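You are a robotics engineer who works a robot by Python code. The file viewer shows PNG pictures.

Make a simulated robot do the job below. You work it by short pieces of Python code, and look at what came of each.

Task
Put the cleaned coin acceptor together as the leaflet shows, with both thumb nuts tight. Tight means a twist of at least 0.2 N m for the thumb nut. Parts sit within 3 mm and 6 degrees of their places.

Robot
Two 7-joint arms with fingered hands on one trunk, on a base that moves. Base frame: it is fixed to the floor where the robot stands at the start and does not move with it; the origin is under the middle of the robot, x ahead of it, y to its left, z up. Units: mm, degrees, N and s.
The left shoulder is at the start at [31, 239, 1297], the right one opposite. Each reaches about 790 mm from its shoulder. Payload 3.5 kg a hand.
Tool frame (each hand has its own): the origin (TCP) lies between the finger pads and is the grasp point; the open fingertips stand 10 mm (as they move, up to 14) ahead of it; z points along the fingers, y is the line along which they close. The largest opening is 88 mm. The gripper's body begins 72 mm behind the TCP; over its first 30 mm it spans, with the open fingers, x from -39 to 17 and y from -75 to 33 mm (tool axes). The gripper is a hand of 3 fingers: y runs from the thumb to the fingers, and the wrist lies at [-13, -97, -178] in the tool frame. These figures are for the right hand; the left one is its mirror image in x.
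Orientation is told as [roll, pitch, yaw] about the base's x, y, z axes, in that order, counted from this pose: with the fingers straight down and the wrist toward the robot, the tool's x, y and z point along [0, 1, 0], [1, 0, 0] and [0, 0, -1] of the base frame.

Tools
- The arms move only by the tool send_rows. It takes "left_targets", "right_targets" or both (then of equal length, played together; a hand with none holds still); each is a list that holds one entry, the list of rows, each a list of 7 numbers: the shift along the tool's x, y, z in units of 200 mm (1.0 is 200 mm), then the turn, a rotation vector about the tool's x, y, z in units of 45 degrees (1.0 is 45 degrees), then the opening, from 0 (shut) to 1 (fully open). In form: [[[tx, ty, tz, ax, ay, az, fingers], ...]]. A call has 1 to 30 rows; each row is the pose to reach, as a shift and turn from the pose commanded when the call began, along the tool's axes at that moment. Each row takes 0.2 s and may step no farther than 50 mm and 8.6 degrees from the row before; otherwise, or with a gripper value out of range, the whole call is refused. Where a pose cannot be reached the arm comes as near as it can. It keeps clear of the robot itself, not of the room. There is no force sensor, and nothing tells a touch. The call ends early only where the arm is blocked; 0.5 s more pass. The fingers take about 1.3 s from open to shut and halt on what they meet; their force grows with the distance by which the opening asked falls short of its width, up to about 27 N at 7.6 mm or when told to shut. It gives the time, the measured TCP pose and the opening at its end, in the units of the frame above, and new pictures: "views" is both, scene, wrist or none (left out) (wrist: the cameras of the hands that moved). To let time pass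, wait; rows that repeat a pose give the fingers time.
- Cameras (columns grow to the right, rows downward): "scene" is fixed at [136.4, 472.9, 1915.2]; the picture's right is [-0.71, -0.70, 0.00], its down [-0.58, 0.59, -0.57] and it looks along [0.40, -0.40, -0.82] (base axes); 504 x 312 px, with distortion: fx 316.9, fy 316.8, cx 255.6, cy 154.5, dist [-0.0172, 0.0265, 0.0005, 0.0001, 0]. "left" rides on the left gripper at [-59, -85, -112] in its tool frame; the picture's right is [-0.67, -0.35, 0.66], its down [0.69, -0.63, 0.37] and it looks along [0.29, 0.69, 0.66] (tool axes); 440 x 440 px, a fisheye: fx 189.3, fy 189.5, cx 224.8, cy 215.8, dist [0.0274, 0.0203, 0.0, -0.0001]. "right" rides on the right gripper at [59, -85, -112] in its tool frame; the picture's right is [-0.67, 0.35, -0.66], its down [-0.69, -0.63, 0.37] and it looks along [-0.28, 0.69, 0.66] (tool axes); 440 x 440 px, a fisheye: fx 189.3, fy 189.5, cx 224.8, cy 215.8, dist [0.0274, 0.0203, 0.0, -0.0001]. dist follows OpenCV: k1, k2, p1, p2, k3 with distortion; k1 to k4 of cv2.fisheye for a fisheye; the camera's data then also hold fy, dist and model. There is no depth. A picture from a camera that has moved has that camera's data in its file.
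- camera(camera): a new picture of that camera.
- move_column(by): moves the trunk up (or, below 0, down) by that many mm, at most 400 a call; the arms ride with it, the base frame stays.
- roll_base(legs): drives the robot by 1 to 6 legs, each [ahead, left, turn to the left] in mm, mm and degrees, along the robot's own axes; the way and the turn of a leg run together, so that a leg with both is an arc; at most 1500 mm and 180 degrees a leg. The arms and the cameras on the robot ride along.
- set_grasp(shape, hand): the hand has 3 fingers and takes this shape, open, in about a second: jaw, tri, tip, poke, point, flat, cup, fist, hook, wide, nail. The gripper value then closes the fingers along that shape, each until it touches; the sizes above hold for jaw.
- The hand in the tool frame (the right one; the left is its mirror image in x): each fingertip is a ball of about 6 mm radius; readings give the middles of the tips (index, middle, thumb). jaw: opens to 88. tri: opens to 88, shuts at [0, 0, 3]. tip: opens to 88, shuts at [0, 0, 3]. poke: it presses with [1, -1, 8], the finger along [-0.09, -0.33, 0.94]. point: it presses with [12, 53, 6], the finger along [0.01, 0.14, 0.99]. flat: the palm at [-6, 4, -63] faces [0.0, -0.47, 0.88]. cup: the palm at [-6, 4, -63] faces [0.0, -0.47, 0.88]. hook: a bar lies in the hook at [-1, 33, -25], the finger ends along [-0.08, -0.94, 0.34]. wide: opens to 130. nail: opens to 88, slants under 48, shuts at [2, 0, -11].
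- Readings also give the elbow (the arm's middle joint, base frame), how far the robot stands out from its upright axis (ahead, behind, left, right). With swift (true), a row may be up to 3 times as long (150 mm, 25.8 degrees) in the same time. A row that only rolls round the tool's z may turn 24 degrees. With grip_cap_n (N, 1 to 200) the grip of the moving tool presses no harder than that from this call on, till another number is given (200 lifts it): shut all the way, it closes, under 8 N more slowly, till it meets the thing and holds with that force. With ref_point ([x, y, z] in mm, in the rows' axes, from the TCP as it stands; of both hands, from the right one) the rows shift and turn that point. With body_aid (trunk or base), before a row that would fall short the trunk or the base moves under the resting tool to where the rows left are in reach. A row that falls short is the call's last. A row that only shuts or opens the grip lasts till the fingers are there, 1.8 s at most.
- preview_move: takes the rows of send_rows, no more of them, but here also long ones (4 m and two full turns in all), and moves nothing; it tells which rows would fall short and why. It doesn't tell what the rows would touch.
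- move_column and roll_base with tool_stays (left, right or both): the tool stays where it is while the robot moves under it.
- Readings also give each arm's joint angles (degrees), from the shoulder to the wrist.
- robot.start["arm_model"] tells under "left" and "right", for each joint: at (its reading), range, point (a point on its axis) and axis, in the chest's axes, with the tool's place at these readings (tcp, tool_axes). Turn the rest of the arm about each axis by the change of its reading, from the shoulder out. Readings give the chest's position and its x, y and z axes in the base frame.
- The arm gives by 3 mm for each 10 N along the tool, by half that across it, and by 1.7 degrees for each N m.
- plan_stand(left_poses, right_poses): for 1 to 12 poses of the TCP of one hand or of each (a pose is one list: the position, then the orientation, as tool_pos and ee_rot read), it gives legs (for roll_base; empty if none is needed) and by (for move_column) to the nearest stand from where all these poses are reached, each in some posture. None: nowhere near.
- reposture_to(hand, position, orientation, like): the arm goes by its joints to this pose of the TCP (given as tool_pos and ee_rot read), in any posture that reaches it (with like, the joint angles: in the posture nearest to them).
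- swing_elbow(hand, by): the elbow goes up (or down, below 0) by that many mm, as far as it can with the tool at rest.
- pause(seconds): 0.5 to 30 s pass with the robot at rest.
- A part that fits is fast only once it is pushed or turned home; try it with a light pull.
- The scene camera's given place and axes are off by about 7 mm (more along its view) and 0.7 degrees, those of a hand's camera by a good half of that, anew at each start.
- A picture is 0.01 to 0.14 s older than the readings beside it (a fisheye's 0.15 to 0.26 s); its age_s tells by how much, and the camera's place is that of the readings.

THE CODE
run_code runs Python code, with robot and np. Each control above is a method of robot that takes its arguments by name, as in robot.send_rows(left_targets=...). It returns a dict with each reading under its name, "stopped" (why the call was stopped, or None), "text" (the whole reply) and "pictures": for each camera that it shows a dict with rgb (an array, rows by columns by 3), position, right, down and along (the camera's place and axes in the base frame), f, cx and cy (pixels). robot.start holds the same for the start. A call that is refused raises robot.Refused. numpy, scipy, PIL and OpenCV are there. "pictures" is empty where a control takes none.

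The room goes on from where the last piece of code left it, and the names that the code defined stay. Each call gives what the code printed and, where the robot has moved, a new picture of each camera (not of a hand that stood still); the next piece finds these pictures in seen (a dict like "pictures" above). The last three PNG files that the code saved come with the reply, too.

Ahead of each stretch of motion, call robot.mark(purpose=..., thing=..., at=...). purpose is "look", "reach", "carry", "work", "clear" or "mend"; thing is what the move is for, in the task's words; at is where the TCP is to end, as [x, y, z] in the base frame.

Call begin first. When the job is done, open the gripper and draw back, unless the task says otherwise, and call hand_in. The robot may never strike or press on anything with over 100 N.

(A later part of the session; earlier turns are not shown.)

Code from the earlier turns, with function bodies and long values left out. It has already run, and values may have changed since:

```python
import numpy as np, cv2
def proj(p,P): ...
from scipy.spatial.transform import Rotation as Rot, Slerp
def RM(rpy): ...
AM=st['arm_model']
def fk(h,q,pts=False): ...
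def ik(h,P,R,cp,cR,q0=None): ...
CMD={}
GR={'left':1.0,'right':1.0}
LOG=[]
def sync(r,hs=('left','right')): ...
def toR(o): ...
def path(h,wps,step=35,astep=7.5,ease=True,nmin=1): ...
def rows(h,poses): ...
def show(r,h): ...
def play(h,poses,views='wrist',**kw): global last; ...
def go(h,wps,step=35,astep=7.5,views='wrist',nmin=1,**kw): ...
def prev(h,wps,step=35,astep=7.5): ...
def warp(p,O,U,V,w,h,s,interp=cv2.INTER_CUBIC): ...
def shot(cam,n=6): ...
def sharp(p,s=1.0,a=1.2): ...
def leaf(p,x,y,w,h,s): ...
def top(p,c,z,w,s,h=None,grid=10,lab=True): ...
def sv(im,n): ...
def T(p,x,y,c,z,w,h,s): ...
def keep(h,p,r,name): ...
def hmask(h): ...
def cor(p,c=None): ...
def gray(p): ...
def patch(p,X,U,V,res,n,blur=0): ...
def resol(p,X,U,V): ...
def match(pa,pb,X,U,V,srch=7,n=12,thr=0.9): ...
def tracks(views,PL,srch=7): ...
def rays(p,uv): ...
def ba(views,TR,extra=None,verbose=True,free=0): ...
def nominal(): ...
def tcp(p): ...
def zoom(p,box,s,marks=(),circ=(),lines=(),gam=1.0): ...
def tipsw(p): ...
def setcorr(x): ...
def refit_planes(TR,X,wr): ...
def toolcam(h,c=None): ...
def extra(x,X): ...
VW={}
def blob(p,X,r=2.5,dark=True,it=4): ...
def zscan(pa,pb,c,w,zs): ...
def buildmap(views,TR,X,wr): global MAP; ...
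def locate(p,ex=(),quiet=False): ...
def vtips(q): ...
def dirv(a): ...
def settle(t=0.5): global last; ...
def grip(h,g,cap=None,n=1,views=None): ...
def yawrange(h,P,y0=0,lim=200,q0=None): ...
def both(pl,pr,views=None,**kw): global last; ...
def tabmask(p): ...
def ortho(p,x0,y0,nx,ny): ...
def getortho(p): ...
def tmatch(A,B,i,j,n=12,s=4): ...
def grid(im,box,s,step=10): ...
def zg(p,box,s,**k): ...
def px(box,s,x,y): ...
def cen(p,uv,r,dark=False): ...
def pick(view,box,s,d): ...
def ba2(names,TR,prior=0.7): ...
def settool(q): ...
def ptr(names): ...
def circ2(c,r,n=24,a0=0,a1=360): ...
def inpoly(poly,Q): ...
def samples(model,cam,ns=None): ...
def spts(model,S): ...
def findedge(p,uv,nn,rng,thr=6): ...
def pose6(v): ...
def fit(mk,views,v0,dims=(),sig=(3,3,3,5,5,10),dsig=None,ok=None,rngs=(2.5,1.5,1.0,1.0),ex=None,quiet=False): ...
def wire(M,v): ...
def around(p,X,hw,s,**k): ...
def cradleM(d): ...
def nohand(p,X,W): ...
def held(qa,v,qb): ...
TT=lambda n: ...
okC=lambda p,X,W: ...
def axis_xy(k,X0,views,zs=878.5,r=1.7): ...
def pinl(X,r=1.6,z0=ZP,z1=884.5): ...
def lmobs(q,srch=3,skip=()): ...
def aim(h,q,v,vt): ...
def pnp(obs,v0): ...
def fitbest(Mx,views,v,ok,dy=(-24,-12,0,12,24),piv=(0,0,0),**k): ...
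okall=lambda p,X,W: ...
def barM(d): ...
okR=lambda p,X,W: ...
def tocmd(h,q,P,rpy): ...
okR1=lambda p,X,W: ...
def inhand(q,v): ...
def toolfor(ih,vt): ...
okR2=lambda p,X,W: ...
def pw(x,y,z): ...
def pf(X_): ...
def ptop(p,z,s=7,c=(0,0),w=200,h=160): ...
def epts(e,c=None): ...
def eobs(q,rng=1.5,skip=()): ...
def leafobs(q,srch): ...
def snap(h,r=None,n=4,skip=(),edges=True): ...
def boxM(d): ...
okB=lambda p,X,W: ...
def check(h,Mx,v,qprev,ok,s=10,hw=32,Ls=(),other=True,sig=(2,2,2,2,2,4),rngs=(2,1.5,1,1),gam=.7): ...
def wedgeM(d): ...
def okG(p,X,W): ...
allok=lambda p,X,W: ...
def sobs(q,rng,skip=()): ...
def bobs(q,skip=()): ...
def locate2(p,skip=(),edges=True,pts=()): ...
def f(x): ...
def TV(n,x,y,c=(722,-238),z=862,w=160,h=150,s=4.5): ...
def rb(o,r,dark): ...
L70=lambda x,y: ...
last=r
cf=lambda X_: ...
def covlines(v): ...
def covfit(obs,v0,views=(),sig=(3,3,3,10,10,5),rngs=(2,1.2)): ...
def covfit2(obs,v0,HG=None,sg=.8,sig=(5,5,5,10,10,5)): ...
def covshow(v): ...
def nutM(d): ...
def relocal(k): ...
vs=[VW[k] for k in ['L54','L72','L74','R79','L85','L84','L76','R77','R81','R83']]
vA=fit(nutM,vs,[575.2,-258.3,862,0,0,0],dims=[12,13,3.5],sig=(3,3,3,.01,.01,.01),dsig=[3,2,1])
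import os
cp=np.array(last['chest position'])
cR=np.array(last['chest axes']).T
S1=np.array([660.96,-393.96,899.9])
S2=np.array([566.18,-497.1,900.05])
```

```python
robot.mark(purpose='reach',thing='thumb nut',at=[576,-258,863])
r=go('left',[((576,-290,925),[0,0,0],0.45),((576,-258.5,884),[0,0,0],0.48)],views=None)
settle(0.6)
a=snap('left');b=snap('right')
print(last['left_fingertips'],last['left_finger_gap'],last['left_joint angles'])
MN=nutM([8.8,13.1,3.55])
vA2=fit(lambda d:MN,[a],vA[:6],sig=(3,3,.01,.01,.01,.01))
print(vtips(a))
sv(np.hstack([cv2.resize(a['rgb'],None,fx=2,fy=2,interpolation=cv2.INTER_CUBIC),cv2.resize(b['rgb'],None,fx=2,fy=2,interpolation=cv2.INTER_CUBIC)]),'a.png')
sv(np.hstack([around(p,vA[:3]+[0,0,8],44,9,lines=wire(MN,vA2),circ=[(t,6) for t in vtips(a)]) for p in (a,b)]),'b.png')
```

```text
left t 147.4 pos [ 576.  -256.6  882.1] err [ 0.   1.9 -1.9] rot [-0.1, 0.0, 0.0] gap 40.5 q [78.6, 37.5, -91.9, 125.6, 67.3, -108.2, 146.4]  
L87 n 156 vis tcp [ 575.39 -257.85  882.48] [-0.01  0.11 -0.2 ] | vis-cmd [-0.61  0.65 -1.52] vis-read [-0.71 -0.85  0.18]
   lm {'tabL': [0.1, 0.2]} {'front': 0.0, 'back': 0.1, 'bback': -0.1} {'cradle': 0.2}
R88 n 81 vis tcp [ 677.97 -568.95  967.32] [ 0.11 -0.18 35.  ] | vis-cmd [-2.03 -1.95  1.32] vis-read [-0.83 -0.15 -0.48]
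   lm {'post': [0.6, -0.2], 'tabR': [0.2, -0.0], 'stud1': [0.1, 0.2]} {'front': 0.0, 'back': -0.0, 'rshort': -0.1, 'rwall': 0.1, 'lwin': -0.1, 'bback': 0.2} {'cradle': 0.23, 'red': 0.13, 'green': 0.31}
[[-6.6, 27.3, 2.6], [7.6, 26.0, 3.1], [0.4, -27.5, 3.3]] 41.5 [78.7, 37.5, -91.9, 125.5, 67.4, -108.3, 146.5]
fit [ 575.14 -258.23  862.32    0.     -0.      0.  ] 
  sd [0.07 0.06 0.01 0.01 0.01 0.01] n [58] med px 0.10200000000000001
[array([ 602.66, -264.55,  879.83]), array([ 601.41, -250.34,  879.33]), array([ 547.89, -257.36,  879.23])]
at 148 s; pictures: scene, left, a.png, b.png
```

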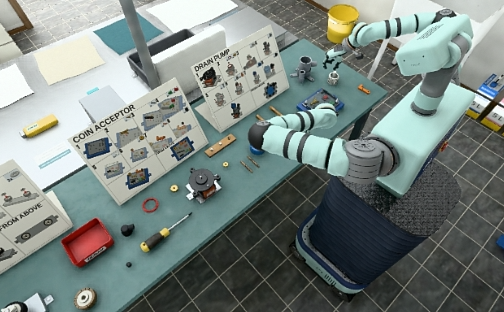

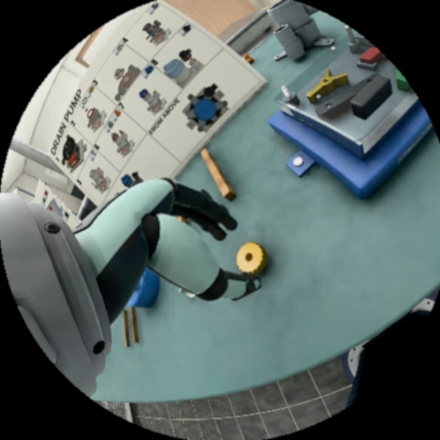

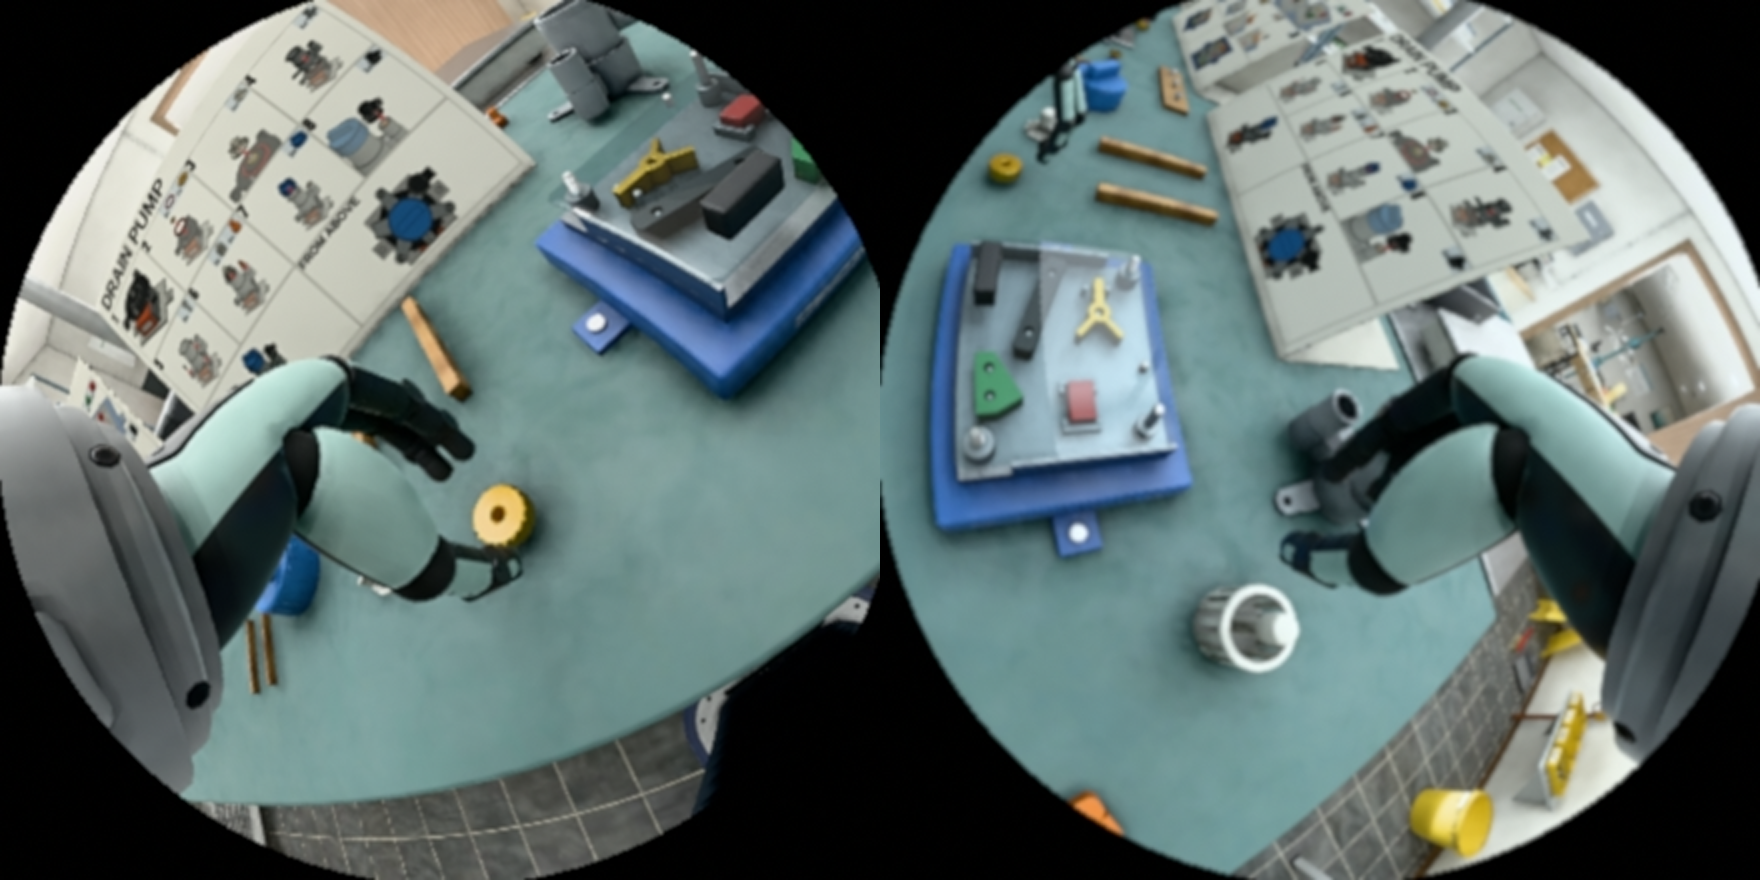

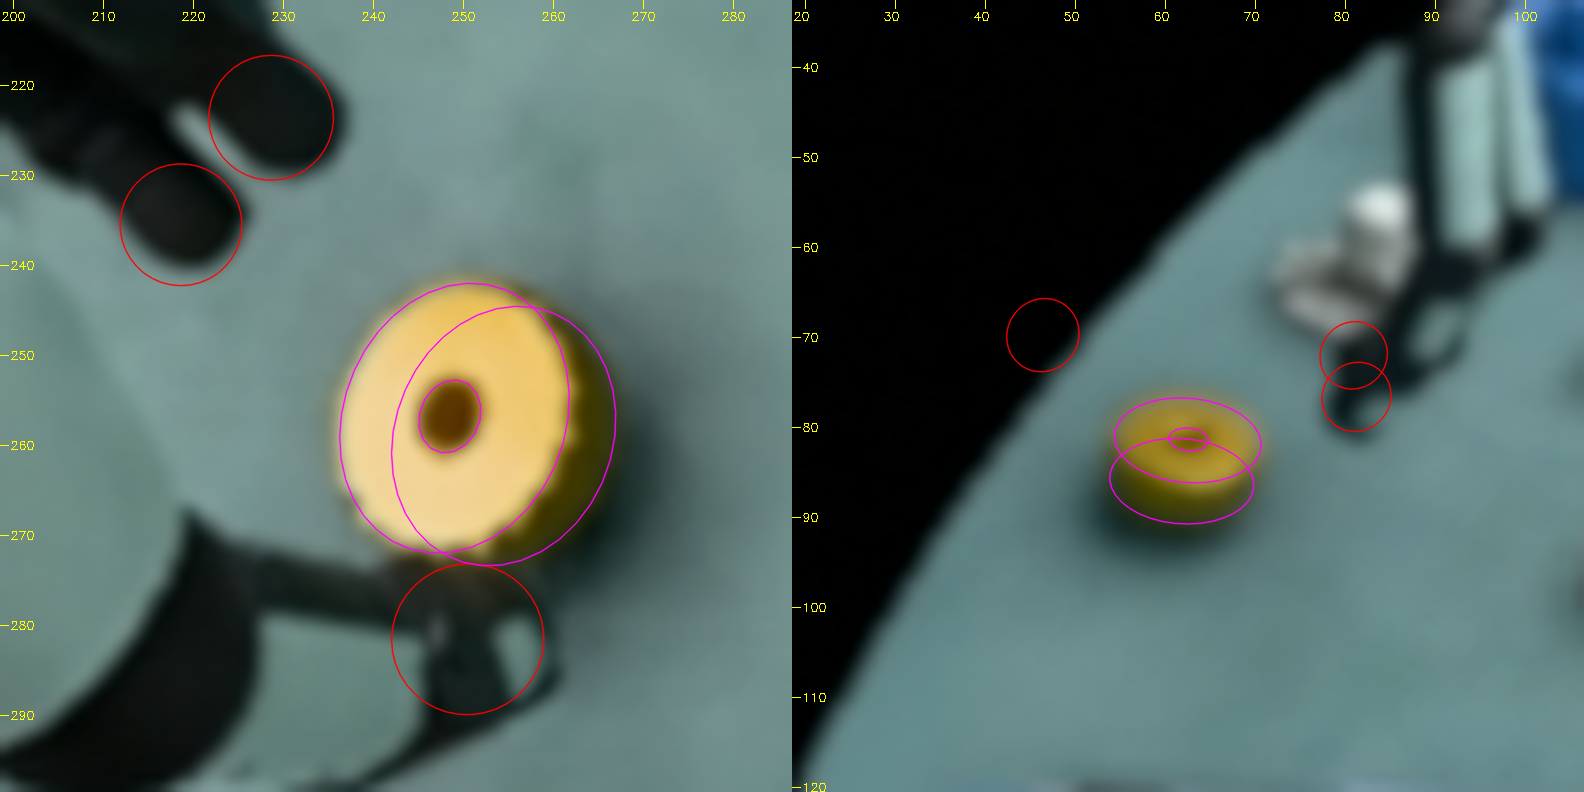

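```python
Pn,Rn=tocmd('left',a,[575.5,-258.3,862.4],[0,0,0])
r=go('left',[(Pn,Rn,0.46)],step=12,views=None)
grip('left',0.1,cap=14)
settle(0.8)
a=snap('left');b=snap('right')
print(last['left_fingertips'],last['left_finger_gap'])
def okN(p,X,W):
    # leave out rim points under the tips
    q=VW[HOLD[0]];T=np.array(vtips(q));m=np.ones(len(W),bool)
    uv=proj(p,W)
    for t in T:
        for dz in (0,6,12,18):
            tt=t-q['TR'][:,2]*dz+q['TR'][:,1]*np.sign((t-q['TP'])@q['TR'][:,1])*dz*0.35
            d=np.linalg.norm(tt-p['position']);c=proj(p,tt)
            m&=~((np.linalg.norm(uv-c,axis=1)<7.5*189/d*1.1)&(np.linalg.norm(W-p['position'],axis=1)>d-7))
    return m
HOLD=[a['name']]
vN=fit(lambda d:MN,[a,b],vA2,sig=(3,3,1,3,3,.01),ok=okN)
print('in hand',inhand(a,vN)[0])
sv(np.hstack([around(p,vN[:3],34,11,lines=wire(MN,vN),circ=[(t,6) for t in vtips(a)]) for p in (a,b)]),'b.png')
```

```text
left t 148.8 pos [ 574.6 -259.6  863. ] err [-1.51 -0.65 -0.92] rot [0.0, 0.0, 0.0] gap 40.5 q [76.3, 36.3, -93.2, 123.4, 63.7, -106.8, 145.7]  
left t 150.1 pos [ 574.4 -259.6  862.9] err [-1.71 -0.65 -1.02] rot [0.0, 0.0, 0.0] gap 19.0 q [76.3, 36.3, -93.2, 123.4, 63.7, -106.8, 145.7]  
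   tips [[-7.3, 14.5, 2.9], [7.0, 15.3, 3.7], [-0.3, -15.7, 2.7]]
L89 n 150 vis tcp [ 575.1  -258.46  862.53] [ 0.    0.09 -0.23] | vis-cmd [-1.01  0.48 -1.39] vis-read [ 0.7   1.24 -0.47]
   lm {'tabL': [0.0, 0.2]} {'front': -0.0, 'back': -0.1, 'bback': 0.8} {'cradle': 0.25}
R90 n 81 vis tcp [ 677.99 -568.95  967.37] [ 0.11 -0.18 35.01] | vis-cmd [-2.01 -1.95  1.37] vis-read [-0.81 -0.05 -0.33]
   lm {'post': [0.6, -0.2], 'tabR': [0.1, -0.0], 'stud1': [0.0, 0.1]} {'front': 0.0, 'back': -0.0, 'rshort': -0.1, 'rwall': 0.1, 'lwin': -0.1, 'bback': 0.1} {'cradle': 0.21, 'red': 0.13, 'green': 0.33}
[[-7.3, 14.5, 2.9], [7.0, 15.3, 3.7], [-0.3, -15.7, 2.7]] 19.2
fit [ 576.2  -256.98  862.35    0.86    0.7     0.  ] 
  sd [0.14 0.12 0.18 0.62 0.99 0.01] n [31, 44] med px 0.11699999999999999
in hand [1.49 1.1  0.18]
at 151 s; pictures: scene, left, b.png
```

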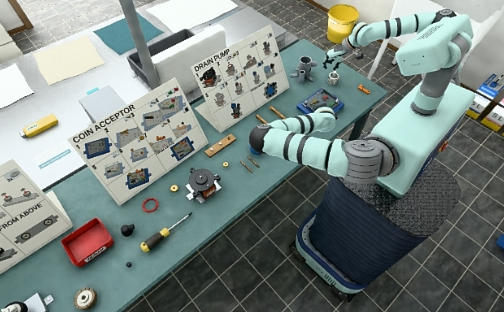

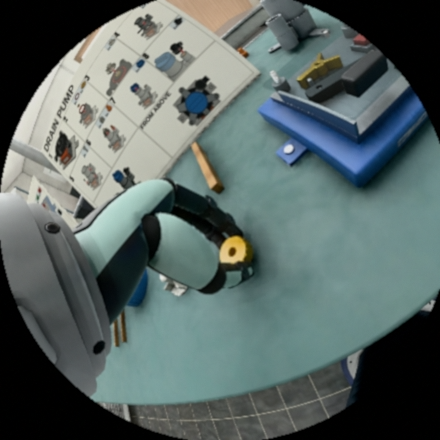

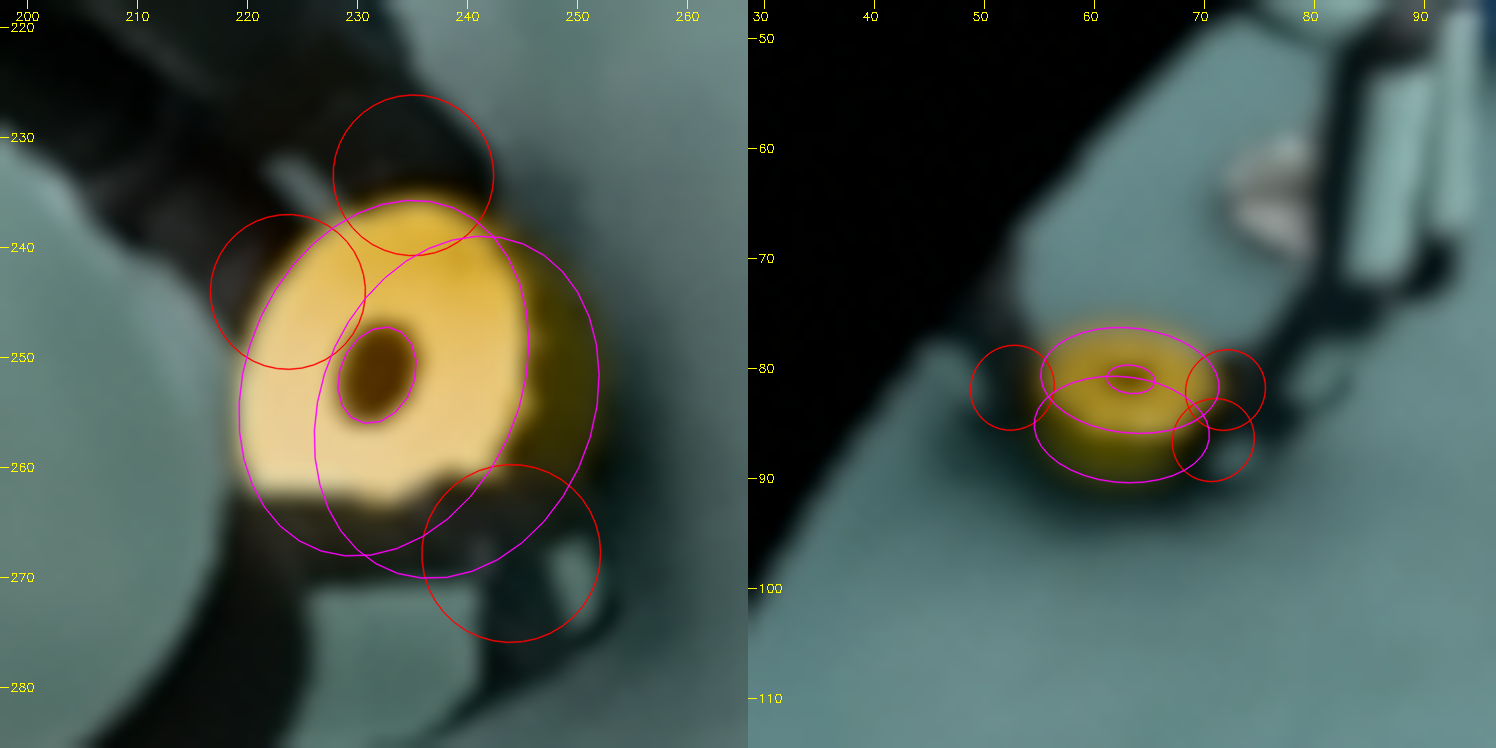

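```python
ihA=inhand(a,vN)[0];aA=a
def toolat(C,yaw,ih):
    R=RM([0,0,yaw]);return np.array(C,float)-R@ih,R
Pv,Rv=toolat(S1+[0,0,18.5],30,ihA)
Pc=Pv-np.array([-1,0,-1.2])
robot.mark(purpose='carry',thing='thumb nut',at=[661,-394,906])
P0=CMD['left'][0]
r=go('left',[(P0+[0,0,25],None),(P0+[15,-25,62],[0,0,6]),(Pc+[-10,18,14],[0,0,26]),(Pc,[0,0,30])],step=28,views=None)
settle(0.6)
a=snap('left',skip=('stud1',));b=snap('right',skip=('stud1',));HOLD=[a['name']]
vp=held((aA['TP'],aA['TR']),vN,(a['TP'],a['TR']));print('expected',vp)
vN2=fit(lambda d:MN,[a,b],vp,sig=(2,2,2,3,3,.01),ok=okN)
print('in hand',inhand(a,vN2)[0],'to stud',vN2[:3]-S1,last['left_fingertips'])
SL=[[S1,S1-[0,0,8]],np.c_[circ2(S1,2.6,17,0,359.9),np.full(17,S1[2])]]
sv(np.hstack([around(p,vN2[:3]-[0,0,8],34,11,lines=wire(MN,vN2)+SL,gam=.8) for p in (a,b)]),'b.png')
sv(np.hstack([cv2.resize(a['rgb'],None,fx=2,fy=2,interpolation=cv2.INTER_CUBIC),cv2.resize(b['rgb'],None,fx=2,fy=2,interpolation=cv2.INTER_CUBIC)]),'a.png')
```

```text
left t 153.2 pos [ 662.  -395.3  918.5] err [ 0.25  0.5  -1.28] rot [0.2, 0.2, 30.2] gap 19.2 q [92.8, 5.7, -86.1, 76.4, 95.2, -118.3, 161.6]  
L91 n 107 vis tcp [ 662.37 -396.89  918.34] [-0.04 -0.01 30.27] | vis-cmd [ 0.62 -1.09 -1.44] vis-read [-0.03 -1.19 -0.36]
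   lm {} {'front': -0.2, 'back': -0.2, 'rwall': -0.2, 'lwin': -0.1, 'bback': 0.0} {'cradle': 0.24, 'red': 0.32, 'green': 0.43}
R92 n 81 vis tcp [ 678.08 -569.16  967.14] [ 0.13 -0.21 35.  ] | vis-cmd [-1.92 -2.16  1.14] vis-read [-0.72 -0.16 -0.56]
   lm {'post': [0.5, 0.1], 'tabR': [0.1, 0.0]} {'front': -0.1, 'back': -0.0, 'rshort': -0.1, 'rwall': 0.0, 'lwin': -0.1, 'bback': 0.2} {'cradle': 0.23, 'red': 0.13, 'green': 0.32}
expected [ 662.57 -395.05  918.16    0.82    0.6    30.5 ]
fit [ 662.64 -395.5   918.83   -0.23    0.75   30.5 ] 
  sd [0.21 0.36 0.44 0.83 1.32 0.01] n [30, 28] med px 0.207
in hand [ 1.07  0.93 -0.49] to stud [ 1.68 -1.54 18.93] [[-8.3, 13.5, 3.1], [8.3, 14.8, 3.4], [-0.3, -15.7, 2.7]]
at 154 s; pictures: scene, left, b.png, a.png
```

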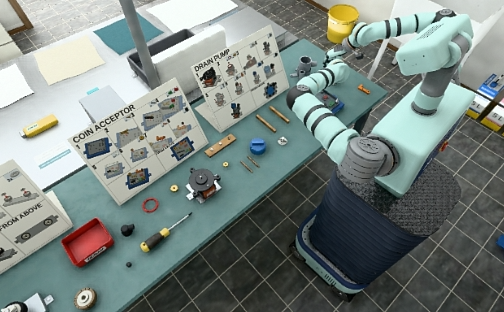

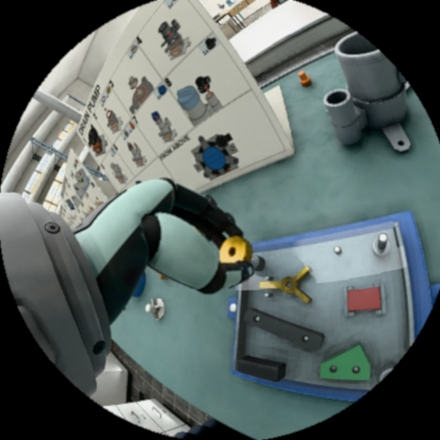

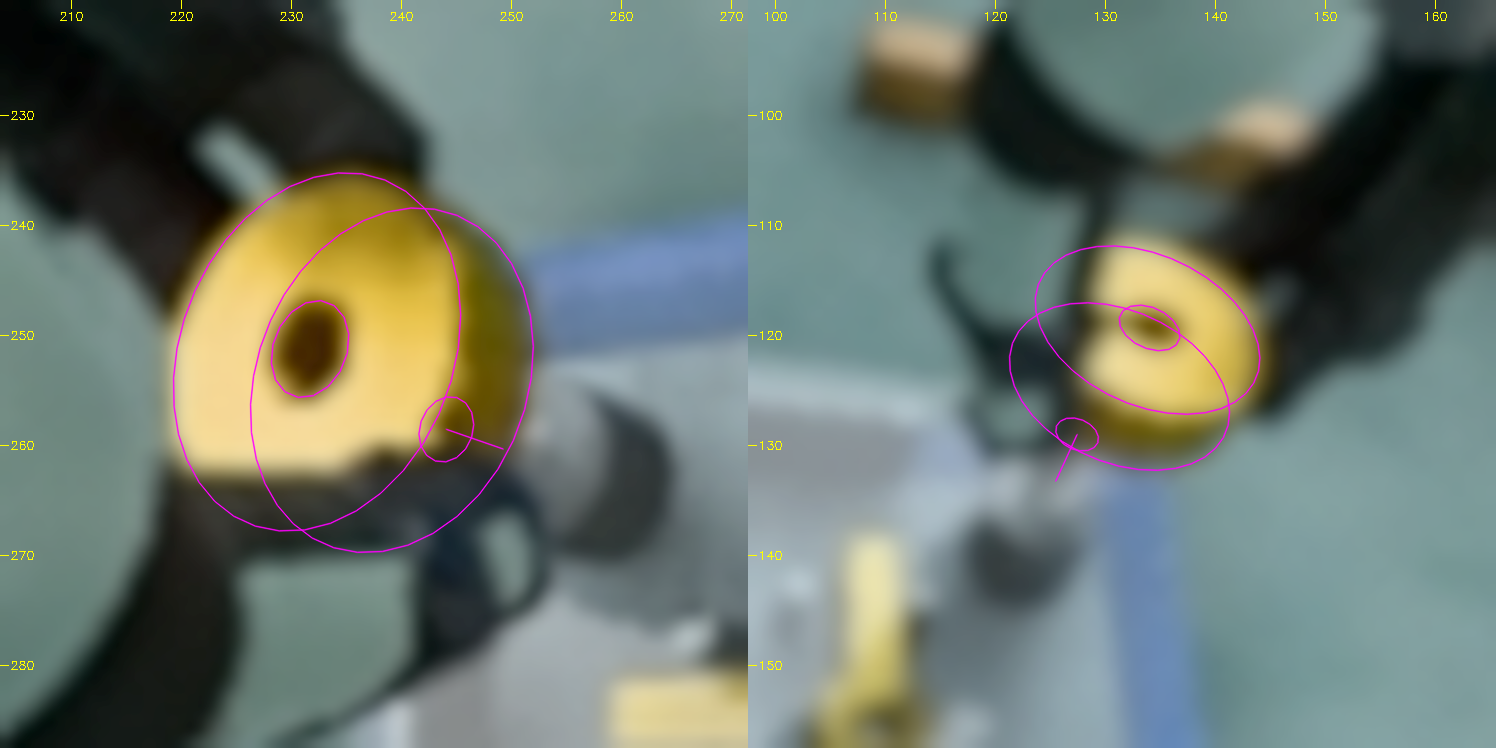

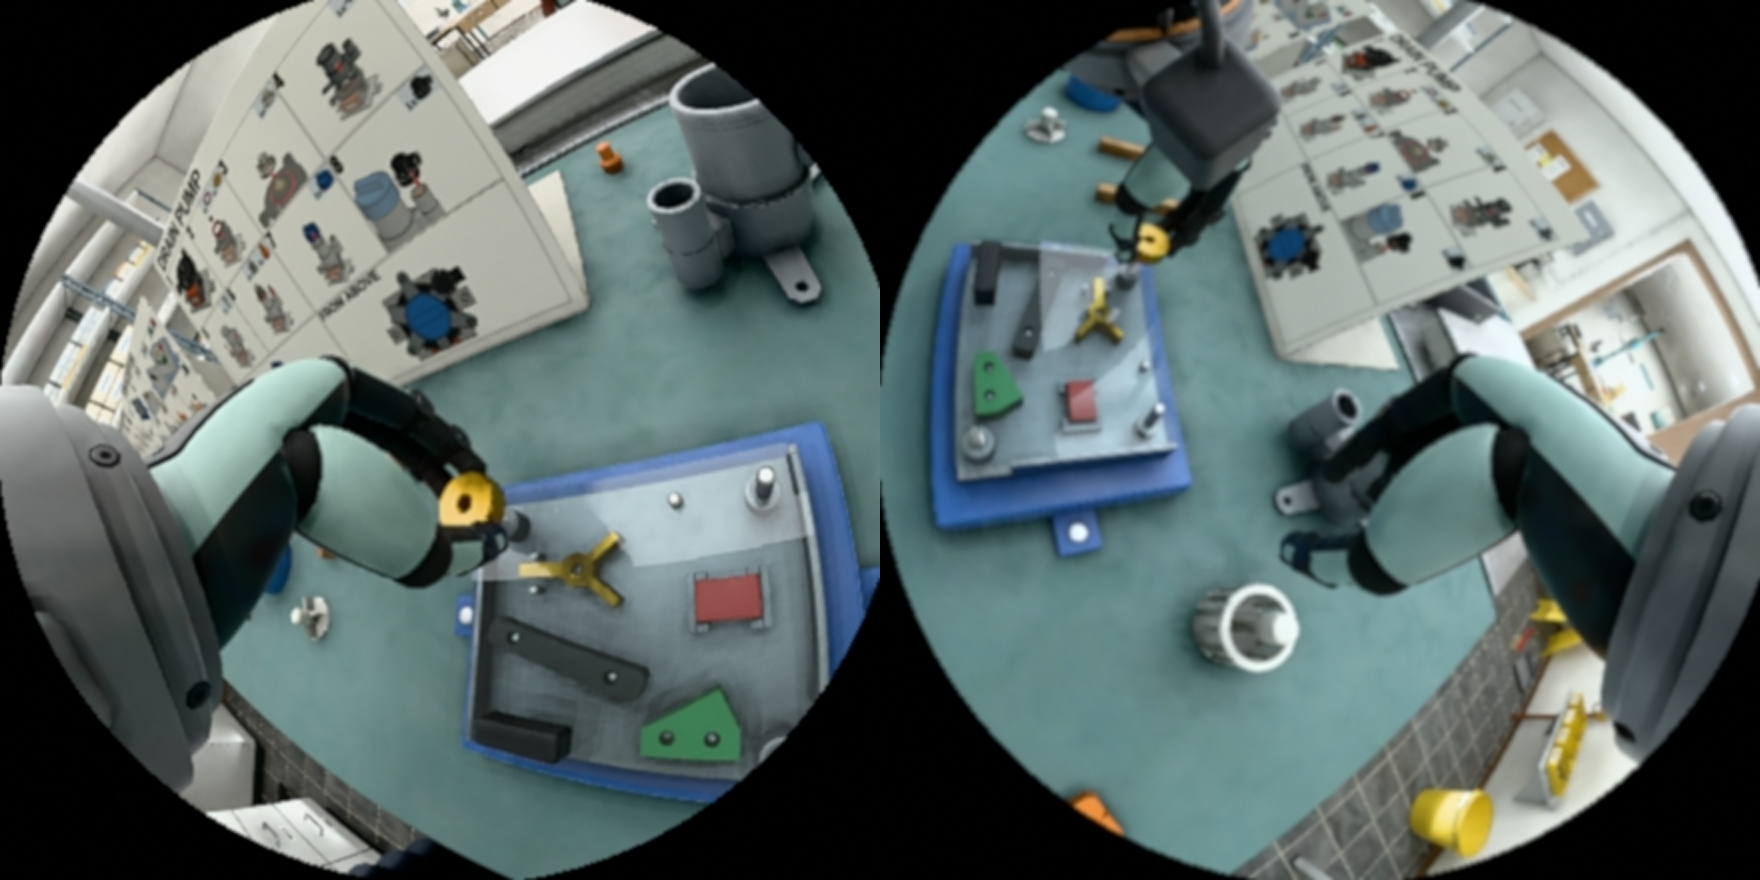

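```python
print(AM['left']['range'])
def nutcheck(h,qprev,vprev,S,skip,other=True,s=11,hw=34):
    a=snap(h,skip=skip);HOLD[0]=a['name'];views=[a]+([snap('right' if h=='left' else 'left',skip=skip)] if other else [])
    vp=held((qprev['TP'],qprev['TR']),vprev,(a['TP'],a['TR']));print('expected',vp[:5]-[*S,0,0])
    v=fit(lambda d:MN,views,vp,sig=(1.5,1.5,1.5,3,3,.01),ok=okN)
    print('in hand',inhand(a,v)[0],'to stud',v[:3]-S,'tips',last[h+'_fingertips'],last[h+'_finger_gap'])
    SL=[[S,S-[0,0,8]],np.c_[circ2(S,2.6,17,0,359.9),np.full(17,S[2])]]
    sv(np.hstack([around(p,v[:3]-[0,0,6],hw,s,lines=wire(MN,v)+SL,gam=.8) for p in views]),'b.png')
    return a,v
P,R=CMD['left']
r=go('left',[(P+[-1.65,1.35,-3.6],None)],views=None)
settle(0.6)
a,vN3=nutcheck('left',a,vN2,S1,('stud1',))
```

```text
[[-66.0, 170.0], [-23.0, 147.0], [-147.0, 147.0], [2.0, 144.0], [-164.0, 164.0], [-164.0, 164.0], [-172.0, 172.0]]
left t 154.4 pos [ 661.1 -395.   915.6] err [ 1.   -0.55 -0.58] rot [-0.1, 0.1, 30.2] gap 19.4 q [92.5, 5.8, -86.4, 76.9, 94.3, -117.8, 162.0]  
L93 n 105 vis tcp [ 661.39 -395.67  915.09] [-0.05 -0.03 30.26] | vis-cmd [ 1.29 -1.22 -1.09] vis-read [ 0.29 -0.57 -0.41]
   lm {} {'front': -0.2, 'back': -0.2, 'rwall': -0.1, 'lwin': -0.1, 'bback': 0.0} {'cradle': 0.25, 'red': 0.3, 'green': 0.23}
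R94 n 81 vis tcp [ 678.04 -569.04  967.26] [ 0.12 -0.19 35.01] | vis-cmd [-1.96 -2.04  1.26] vis-read [-0.76 -0.04 -0.44]
   lm {'post': [0.4, 0.1], 'tabR': [0.1, 0.0]} {'front': -0.1, 'back': -0.0, 'rshort': -0.0, 'rwall': 0.0, 'lwin': -0.1, 'bback': 0.2} {'cradle': 0.23, 'red': 0.09, 'green': 0.26}
expected [ 0.7  -0.31 15.68 -0.24  0.73]
fit [ 661.41 -394.35  915.8    -0.22    0.22   30.48] 
  sd [0.22 0.39 0.47 0.8  1.34 0.01] n [29, 28] med px 0.213
in hand [ 1.12  0.68 -0.71] to stud [ 0.45 -0.39 15.9 ] tips [[-8.3, 13.5, 3.1], [8.3, 14.8, 3.4], [-0.3, -15.7, 2.7]] 19.4
at 155 s; pictures: scene, left, b.png
```

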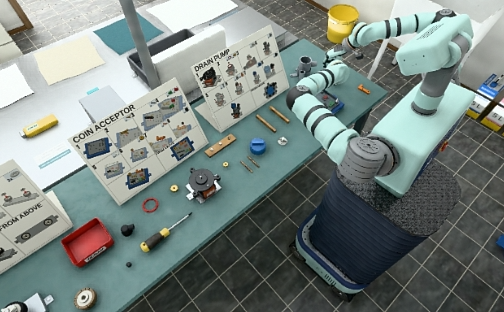

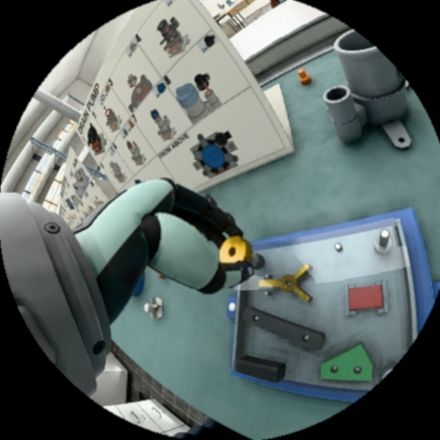

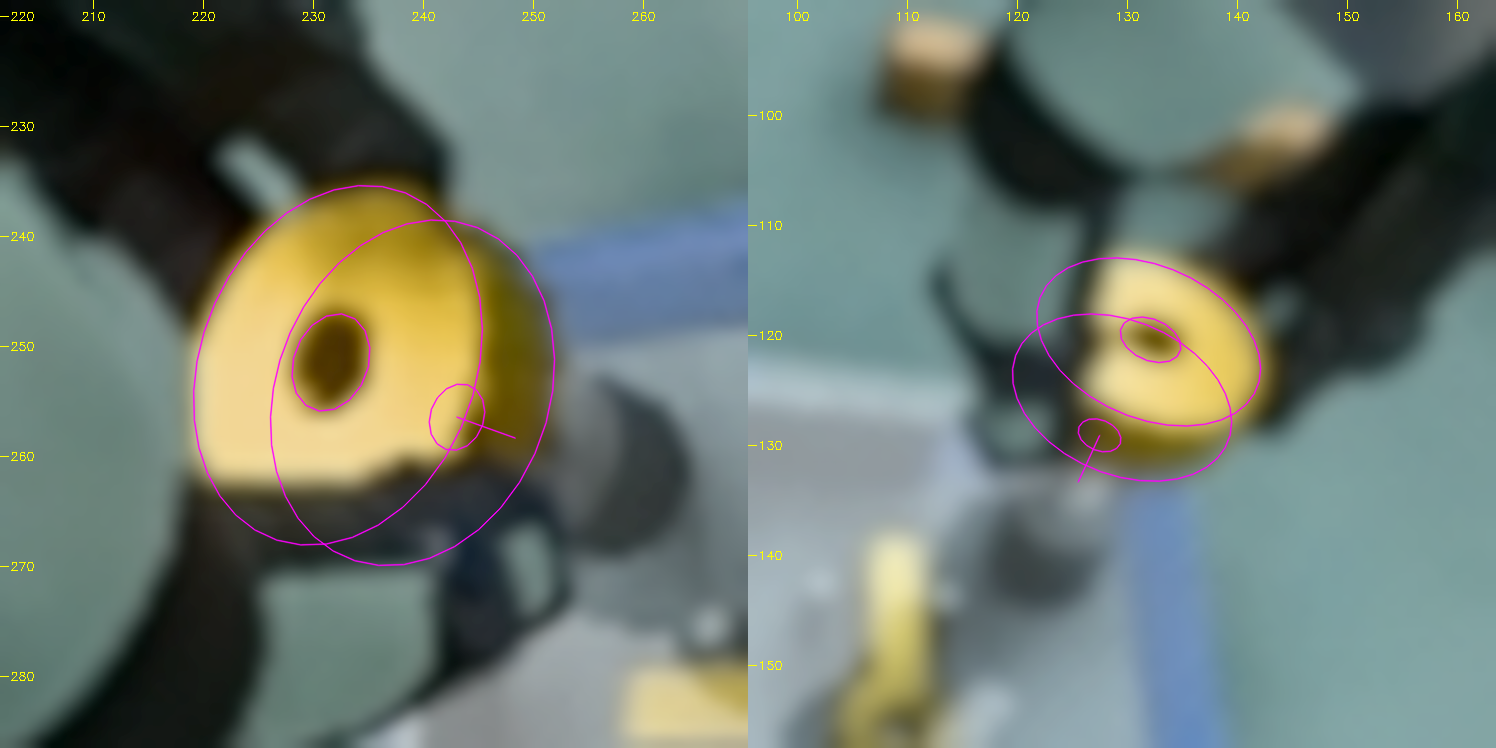

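```python
P,R=CMD['left']
r=go('left',[(P+[-0.5,0.3,-1.5],None),(P+[-0.5,0.3,-5.5],None)],step=2.5,views=None)
settle(0.6)
a,vN4=nutcheck('left',a,vN3,S1,('stud1',))
```

```text
left t 156.2 pos [ 659.3 -393.3  910.5] err [-0.3   0.85 -0.18] rot [-0.1, 0.1, 30.2] gap 19.8 q [91.9, 5.8, -86.9, 77.2, 93.8, -117.6, 162.4]  
L95 n 102 vis tcp [ 659.8  -395.18  909.87] [-0.06 -0.03 30.26] | vis-cmd [ 0.19 -1.03 -0.81] vis-read [ 0.4  -1.48 -0.83]
   lm {} {'front': -0.2, 'back': -0.2, 'rwall': -0.1, 'lwin': -0.1, 'bback': -0.0} {'cradle': 0.27, 'red': 0.25, 'green': 0.28}
R96 n 80 vis tcp [ 678.33 -569.29  967.13] [ 0.13 -0.19 35.01] | vis-cmd [-1.67 -2.29  1.13] vis-read [-0.67  0.01 -0.47]
   lm {'post': [0.4, -0.0], 'tabR': [0.1, 0.1]} {'front': -0.1, 'back': -0.0, 'rshort': -0.0, 'rwall': 0.0, 'lwin': -0.1, 'bback': 0.2} {'cradle': 0.22, 'red': 0.2, 'green': 0.26}
expected [-1.14  0.1  10.68 -0.23  0.22]
fit [ 660.44 -393.84  910.61    0.32    1.25   30.49] 
  sd [0.22 0.37 0.46 0.8  1.33 0.01] n [29, 29] med px 0.201
in hand [ 0.83  1.23 -0.74] to stud [-0.52  0.12 10.71] tips [[-7.2, 14.0, 4.3], [8.1, 15.2, 4.3], [-0.3, -14.8, 1.9]] 18.5
at 157 s; pictures: scene, left, b.png
```

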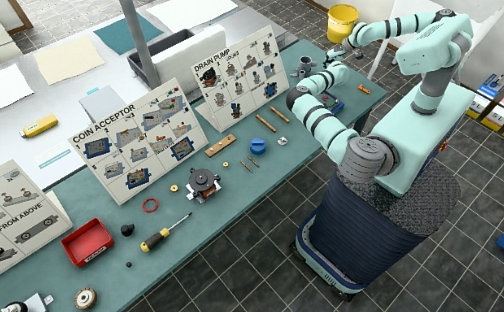

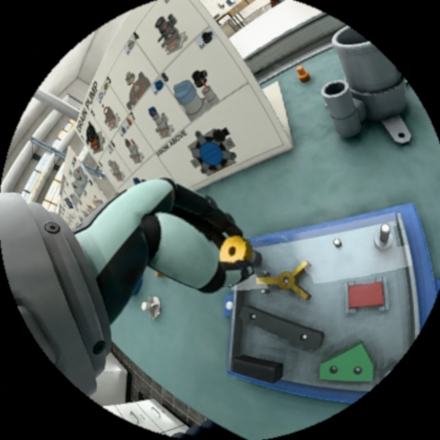

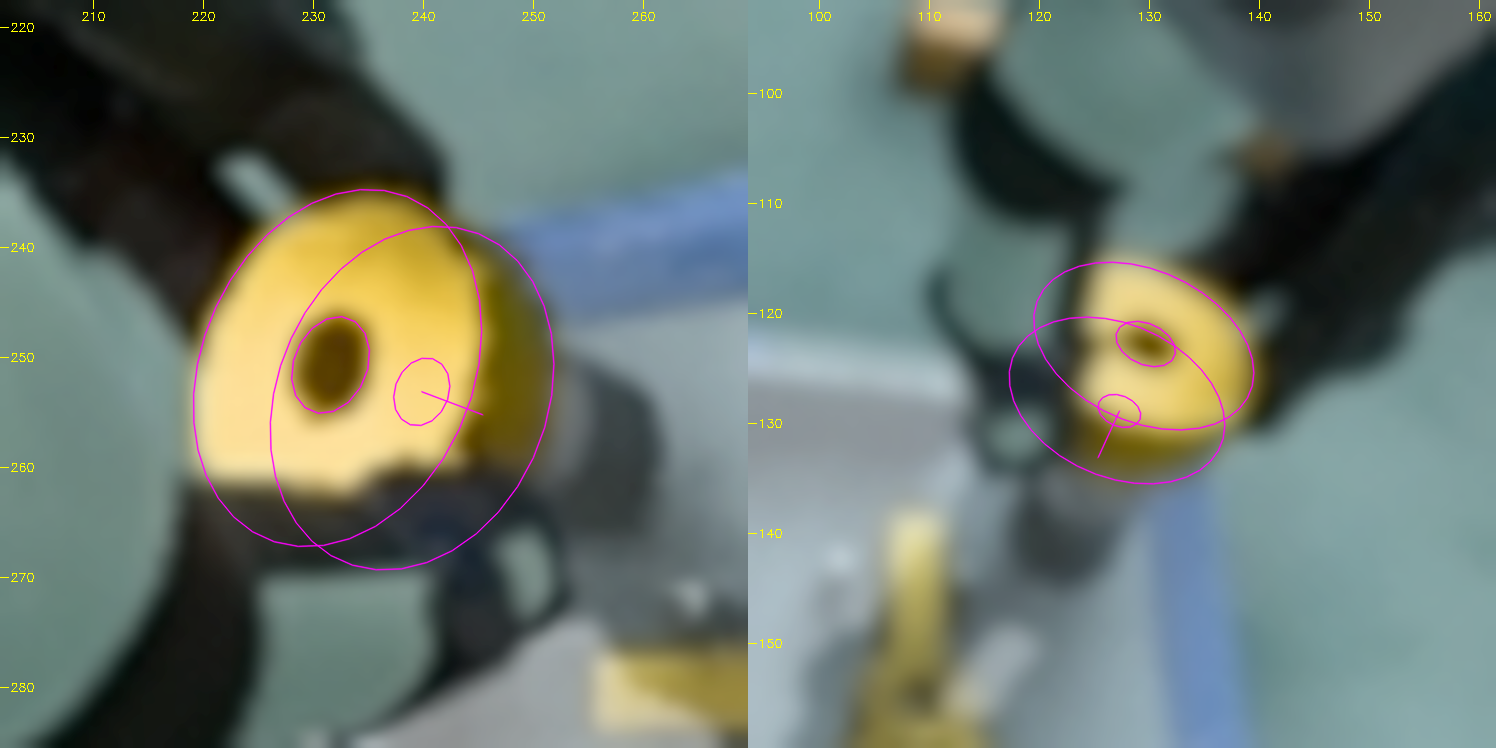

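```python
P,R=CMD['left']
r=go('left',[(P+[0.7,0,-2.2],None)],step=2.5,views=None)
settle(0.6)
a,vN5=nutcheck('left',a,vN4,S1,('stud1',))
```

```text
left t 157.3 pos [ 660.9 -393.7  908.2] err [ 0.6   0.45 -0.28] rot [-0.1, 0.0, 30.2] gap 18.9 q [91.8, 5.6, -86.9, 76.8, 93.4, -117.3, 162.1]  
L97 n 102 vis tcp [ 660.44 -395.42  908.27] [-0.07 -0.09 30.24] | vis-cmd [ 0.13 -1.27 -0.21] vis-read [-0.56 -1.72  0.17]
   lm {} {'front': -0.2, 'back': -0.2, 'rwall': -0.1, 'lwin': -0.1, 'bback': 0.0} {'cradle': 0.22, 'red': 0.28, 'green': 0.3}
R98 n 81 vis tcp [ 678.15 -569.21  967.14] [ 0.13 -0.19 35.02] | vis-cmd [-1.85 -2.21  1.14] vis-read [-0.65 -0.11 -0.46]
   lm {'post': [0.5, -0.1], 'tabR': [0.1, 0.0]} {'front': -0.1, 'back': 0.0, 'rshort': -0.0, 'rwall': 0.0, 'lwin': -0.1, 'bback': 0.1} {'cradle': 0.23, 'red': 0.2, 'green': 0.32}
expected [ 0.12 -0.12  9.11  0.32  1.19]
fit [ 660.63 -394.45  909.63    0.34   -0.02   30.46] 
  sd [0.23 0.37 0.46 0.81 1.35 0.01] n [30, 29] med px 0.219
in hand [ 0.74  0.66 -1.36] to stud [-0.33 -0.49  9.73] tips [[-8.1, 13.3, 2.5], [8.1, 15.2, 4.3], [-0.1, -16.1, 1.7]] 18.8
at 158 s; pictures: scene, b.png
```

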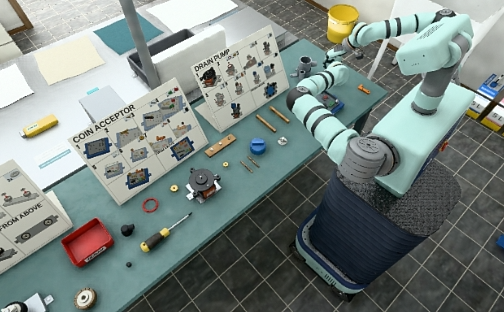

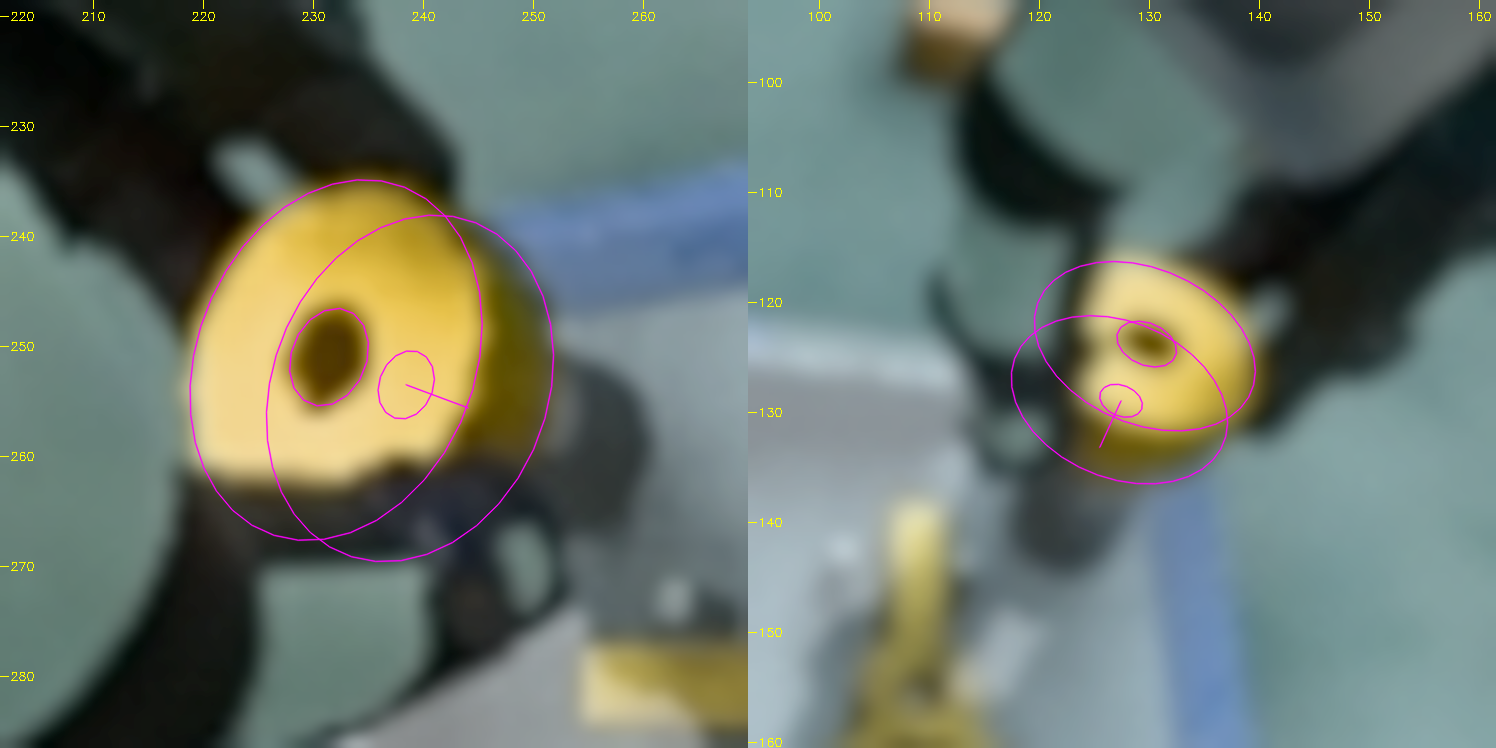

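```python
def rollrows(ang,g,step=16,dz=0,g0=None):
    # ang: turn about the tool's z (positive = clockwise from above)
    n=int(np.ceil(abs(ang)/step));w=np.ones(n+1);w[0]=w[-1]=.5;s=np.cumsum(w)/w.sum()
    return [[0,0,dz*f/200,0,0,ang*f/45,g] for f in s]
rw=rollrows(180,0.1)
try:
    r=robot.preview_move(left_targets=[rw],ref_point=[1,0.9,0]);print(r['text'])
except Exception as e: print('E',e)
q=np.array(last['left_joint angles'])
for yaw in range(30,-171,-20):
    q,e=ik('left',S1+[0,0,8],RM([0,0,yaw]),cp,cR,q);P_,R_,pts=fk('left',q,True);print(yaw,q.round(),round(e,1),(cR@pts[3]+cp).round())
print(last['left_elbow'] if 'left_elbow' in last else last.keys())
```

```text
every row is in reach
left fingertips at the last pose, as now bent (base frame): [[644.0, -392.0, 904.0], [652.0, -406.0, 904.0], [674.0, -384.0, 905.0]]
30 [  91.    6.  -87.   76.   93. -117.  161.] 0.0 [ 538. -156. 1159.]
10 [  89.   12.  -86.   86.   80. -105.  141.] 0.0 [ 546. -120. 1156.]
-10 [ 87.  18. -86.  92.  70. -89. 118.] 0.0 [ 550.  -87. 1156.]
-30 [ 86.  24. -86.  94.  65. -72.  93.] 0.0 [ 551.  -58. 1157.]
-50 [ 85.  27. -85.  93.  70. -55.  62.] 0.0 [ 550.  -40. 1158.]
-70 [ 82.  27. -80.  87.  87. -50.  22.] 0.0 [ 547.  -33. 1143.]
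-90 [ 77.  24. -71.  77. 108. -60. -12.] 0.0 [ 541.  -44. 1116.]
-110 [ 76.  17. -65.  65. 123. -77. -36.] 0.0 [ 539.  -74. 1107.]
-130 [ 79.   9. -62.  48. 134. -96. -53.] 0.0 [ 536. -120. 1113.]
-150 [  87.   -5.  -59.   19.  142. -118.  -72.] 0.0 [ 517. -198. 1136.]
-170 [  91.  -10.  -72.   11.  157. -129.  -85.] 17.9 [ 503. -228. 1146.]
[535.2, -154.1, 1162.1]
at 158 s; pictures: scene
```

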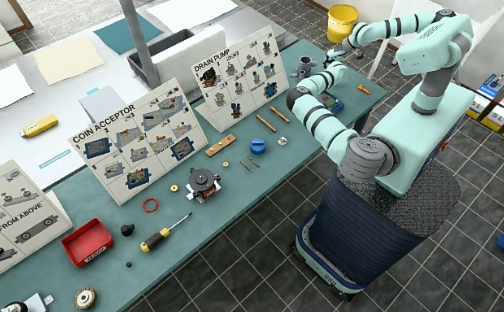

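```python
def roll(h,ang,g,ref,step=12,dz=0,views=None,**kw):
    global last
    rw=rollrows(ang,g,step,dz);P,R=CMD[h];ref=np.array(ref,float)
    r=robot.send_rows(**{h+'_targets':[rw]},ref_point=list(map(float,ref)),**kw);last=r
    R2=R@Rot.from_euler('z',ang,degrees=True).as_matrix();CMD[h]=(P+R@(ref+[0,0,dz])-R2@ref,R2);GR[h]=g;LOG.append((h,CMD[h],r))
    show(r,h)
    if r['stopped']: print(r['text'])
    return r
robot.mark(purpose='work',thing='thumb nut',at=[661,-394,907])
r=roll('left',150,0.1,[0.9,0.9,0],dz=0.8)
settle(0.6)
a0_,v0_=a,vN5
b=snap('right',skip=('stud1',))
try:
    a=snap('left',skip=('stud1',));HOLD[0]=a['name']
except Exception as e: print('E',e)
sv(np.hstack([cv2.resize(a['rgb'],None,fx=2,fy=2,interpolation=cv2.INTER_CUBIC),cv2.resize(b['rgb'],None,fx=2,fy=2,interpolation=cv2.INTER_CUBIC)]),'a.png')
v=fit(lambda d:MN,[a,b],[*(S1+[0,0,9]),0,0,0],sig=(1.5,1.5,1.5,3,3,.01),ok=okN)
print('in hand',inhand(a,v)[0],'to stud',v[:3]-S1,last['left_fingertips'],last['left_finger_gap'])
sv(np.hstack([around(p,v[:3]-[0,0,6],34,11,lines=wire(MN,v),gam=.8) for p in (a,b)]),'b.png')
```

```text
left t 161.1 pos [ 659.6 -393.1  906.6] err [-0.7  -1.41 -1.08] rot [0.3, -0.3, -120.2] gap 19.0 q [80.1, 15.3, -69.7, 58.5, 133.4, -81.7, -47.5]  
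R99 n 80 vis tcp [ 677.67 -568.91  967.69] [ 0.12 -0.17 35.02] | vis-cmd [-2.33 -1.91  1.69] vis-read [-0.63 -0.11 -0.31]
   lm {'post': [0.5, -0.1], 'tabR': [0.1, -0.0]} {'front': -0.0, 'back': -0.0, 'rshort': -0.0, 'rwall': 0.0, 'lwin': -0.1, 'bback': 0.1} {'cradle': 0.18, 'red': 0.15, 'green': 0.34}
L100 n 5 vis tcp [ 660.13 -392.4   907.09] [   0.28   -0.21 -120.21] | vis-cmd [-0.17 -0.71 -0.59] vis-read [0.63 0.8  0.49]
   lm {'tabL': [0.1, -0.0]} {'front': -0.0, 'rshort': 0.1, 'rwall': -0.7} {'green': 0.42}
fit [ 661.01 -393.83  908.46    0.02   -0.85    0.  ] 
  sd [0.12 0.38 0.44 1.29 1.64 0.01] n [29, 5] med px 0.261
in hand [ 1.48  0.79 -1.36] to stud [0.05 0.13 8.56] [[-7.4, 13.5, 2.9], [7.7, 15.5, 3.2], [-0.6, -15.3, 2.0]] 18.8
at 162 s; pictures: scene, left, a.png, b.png
```

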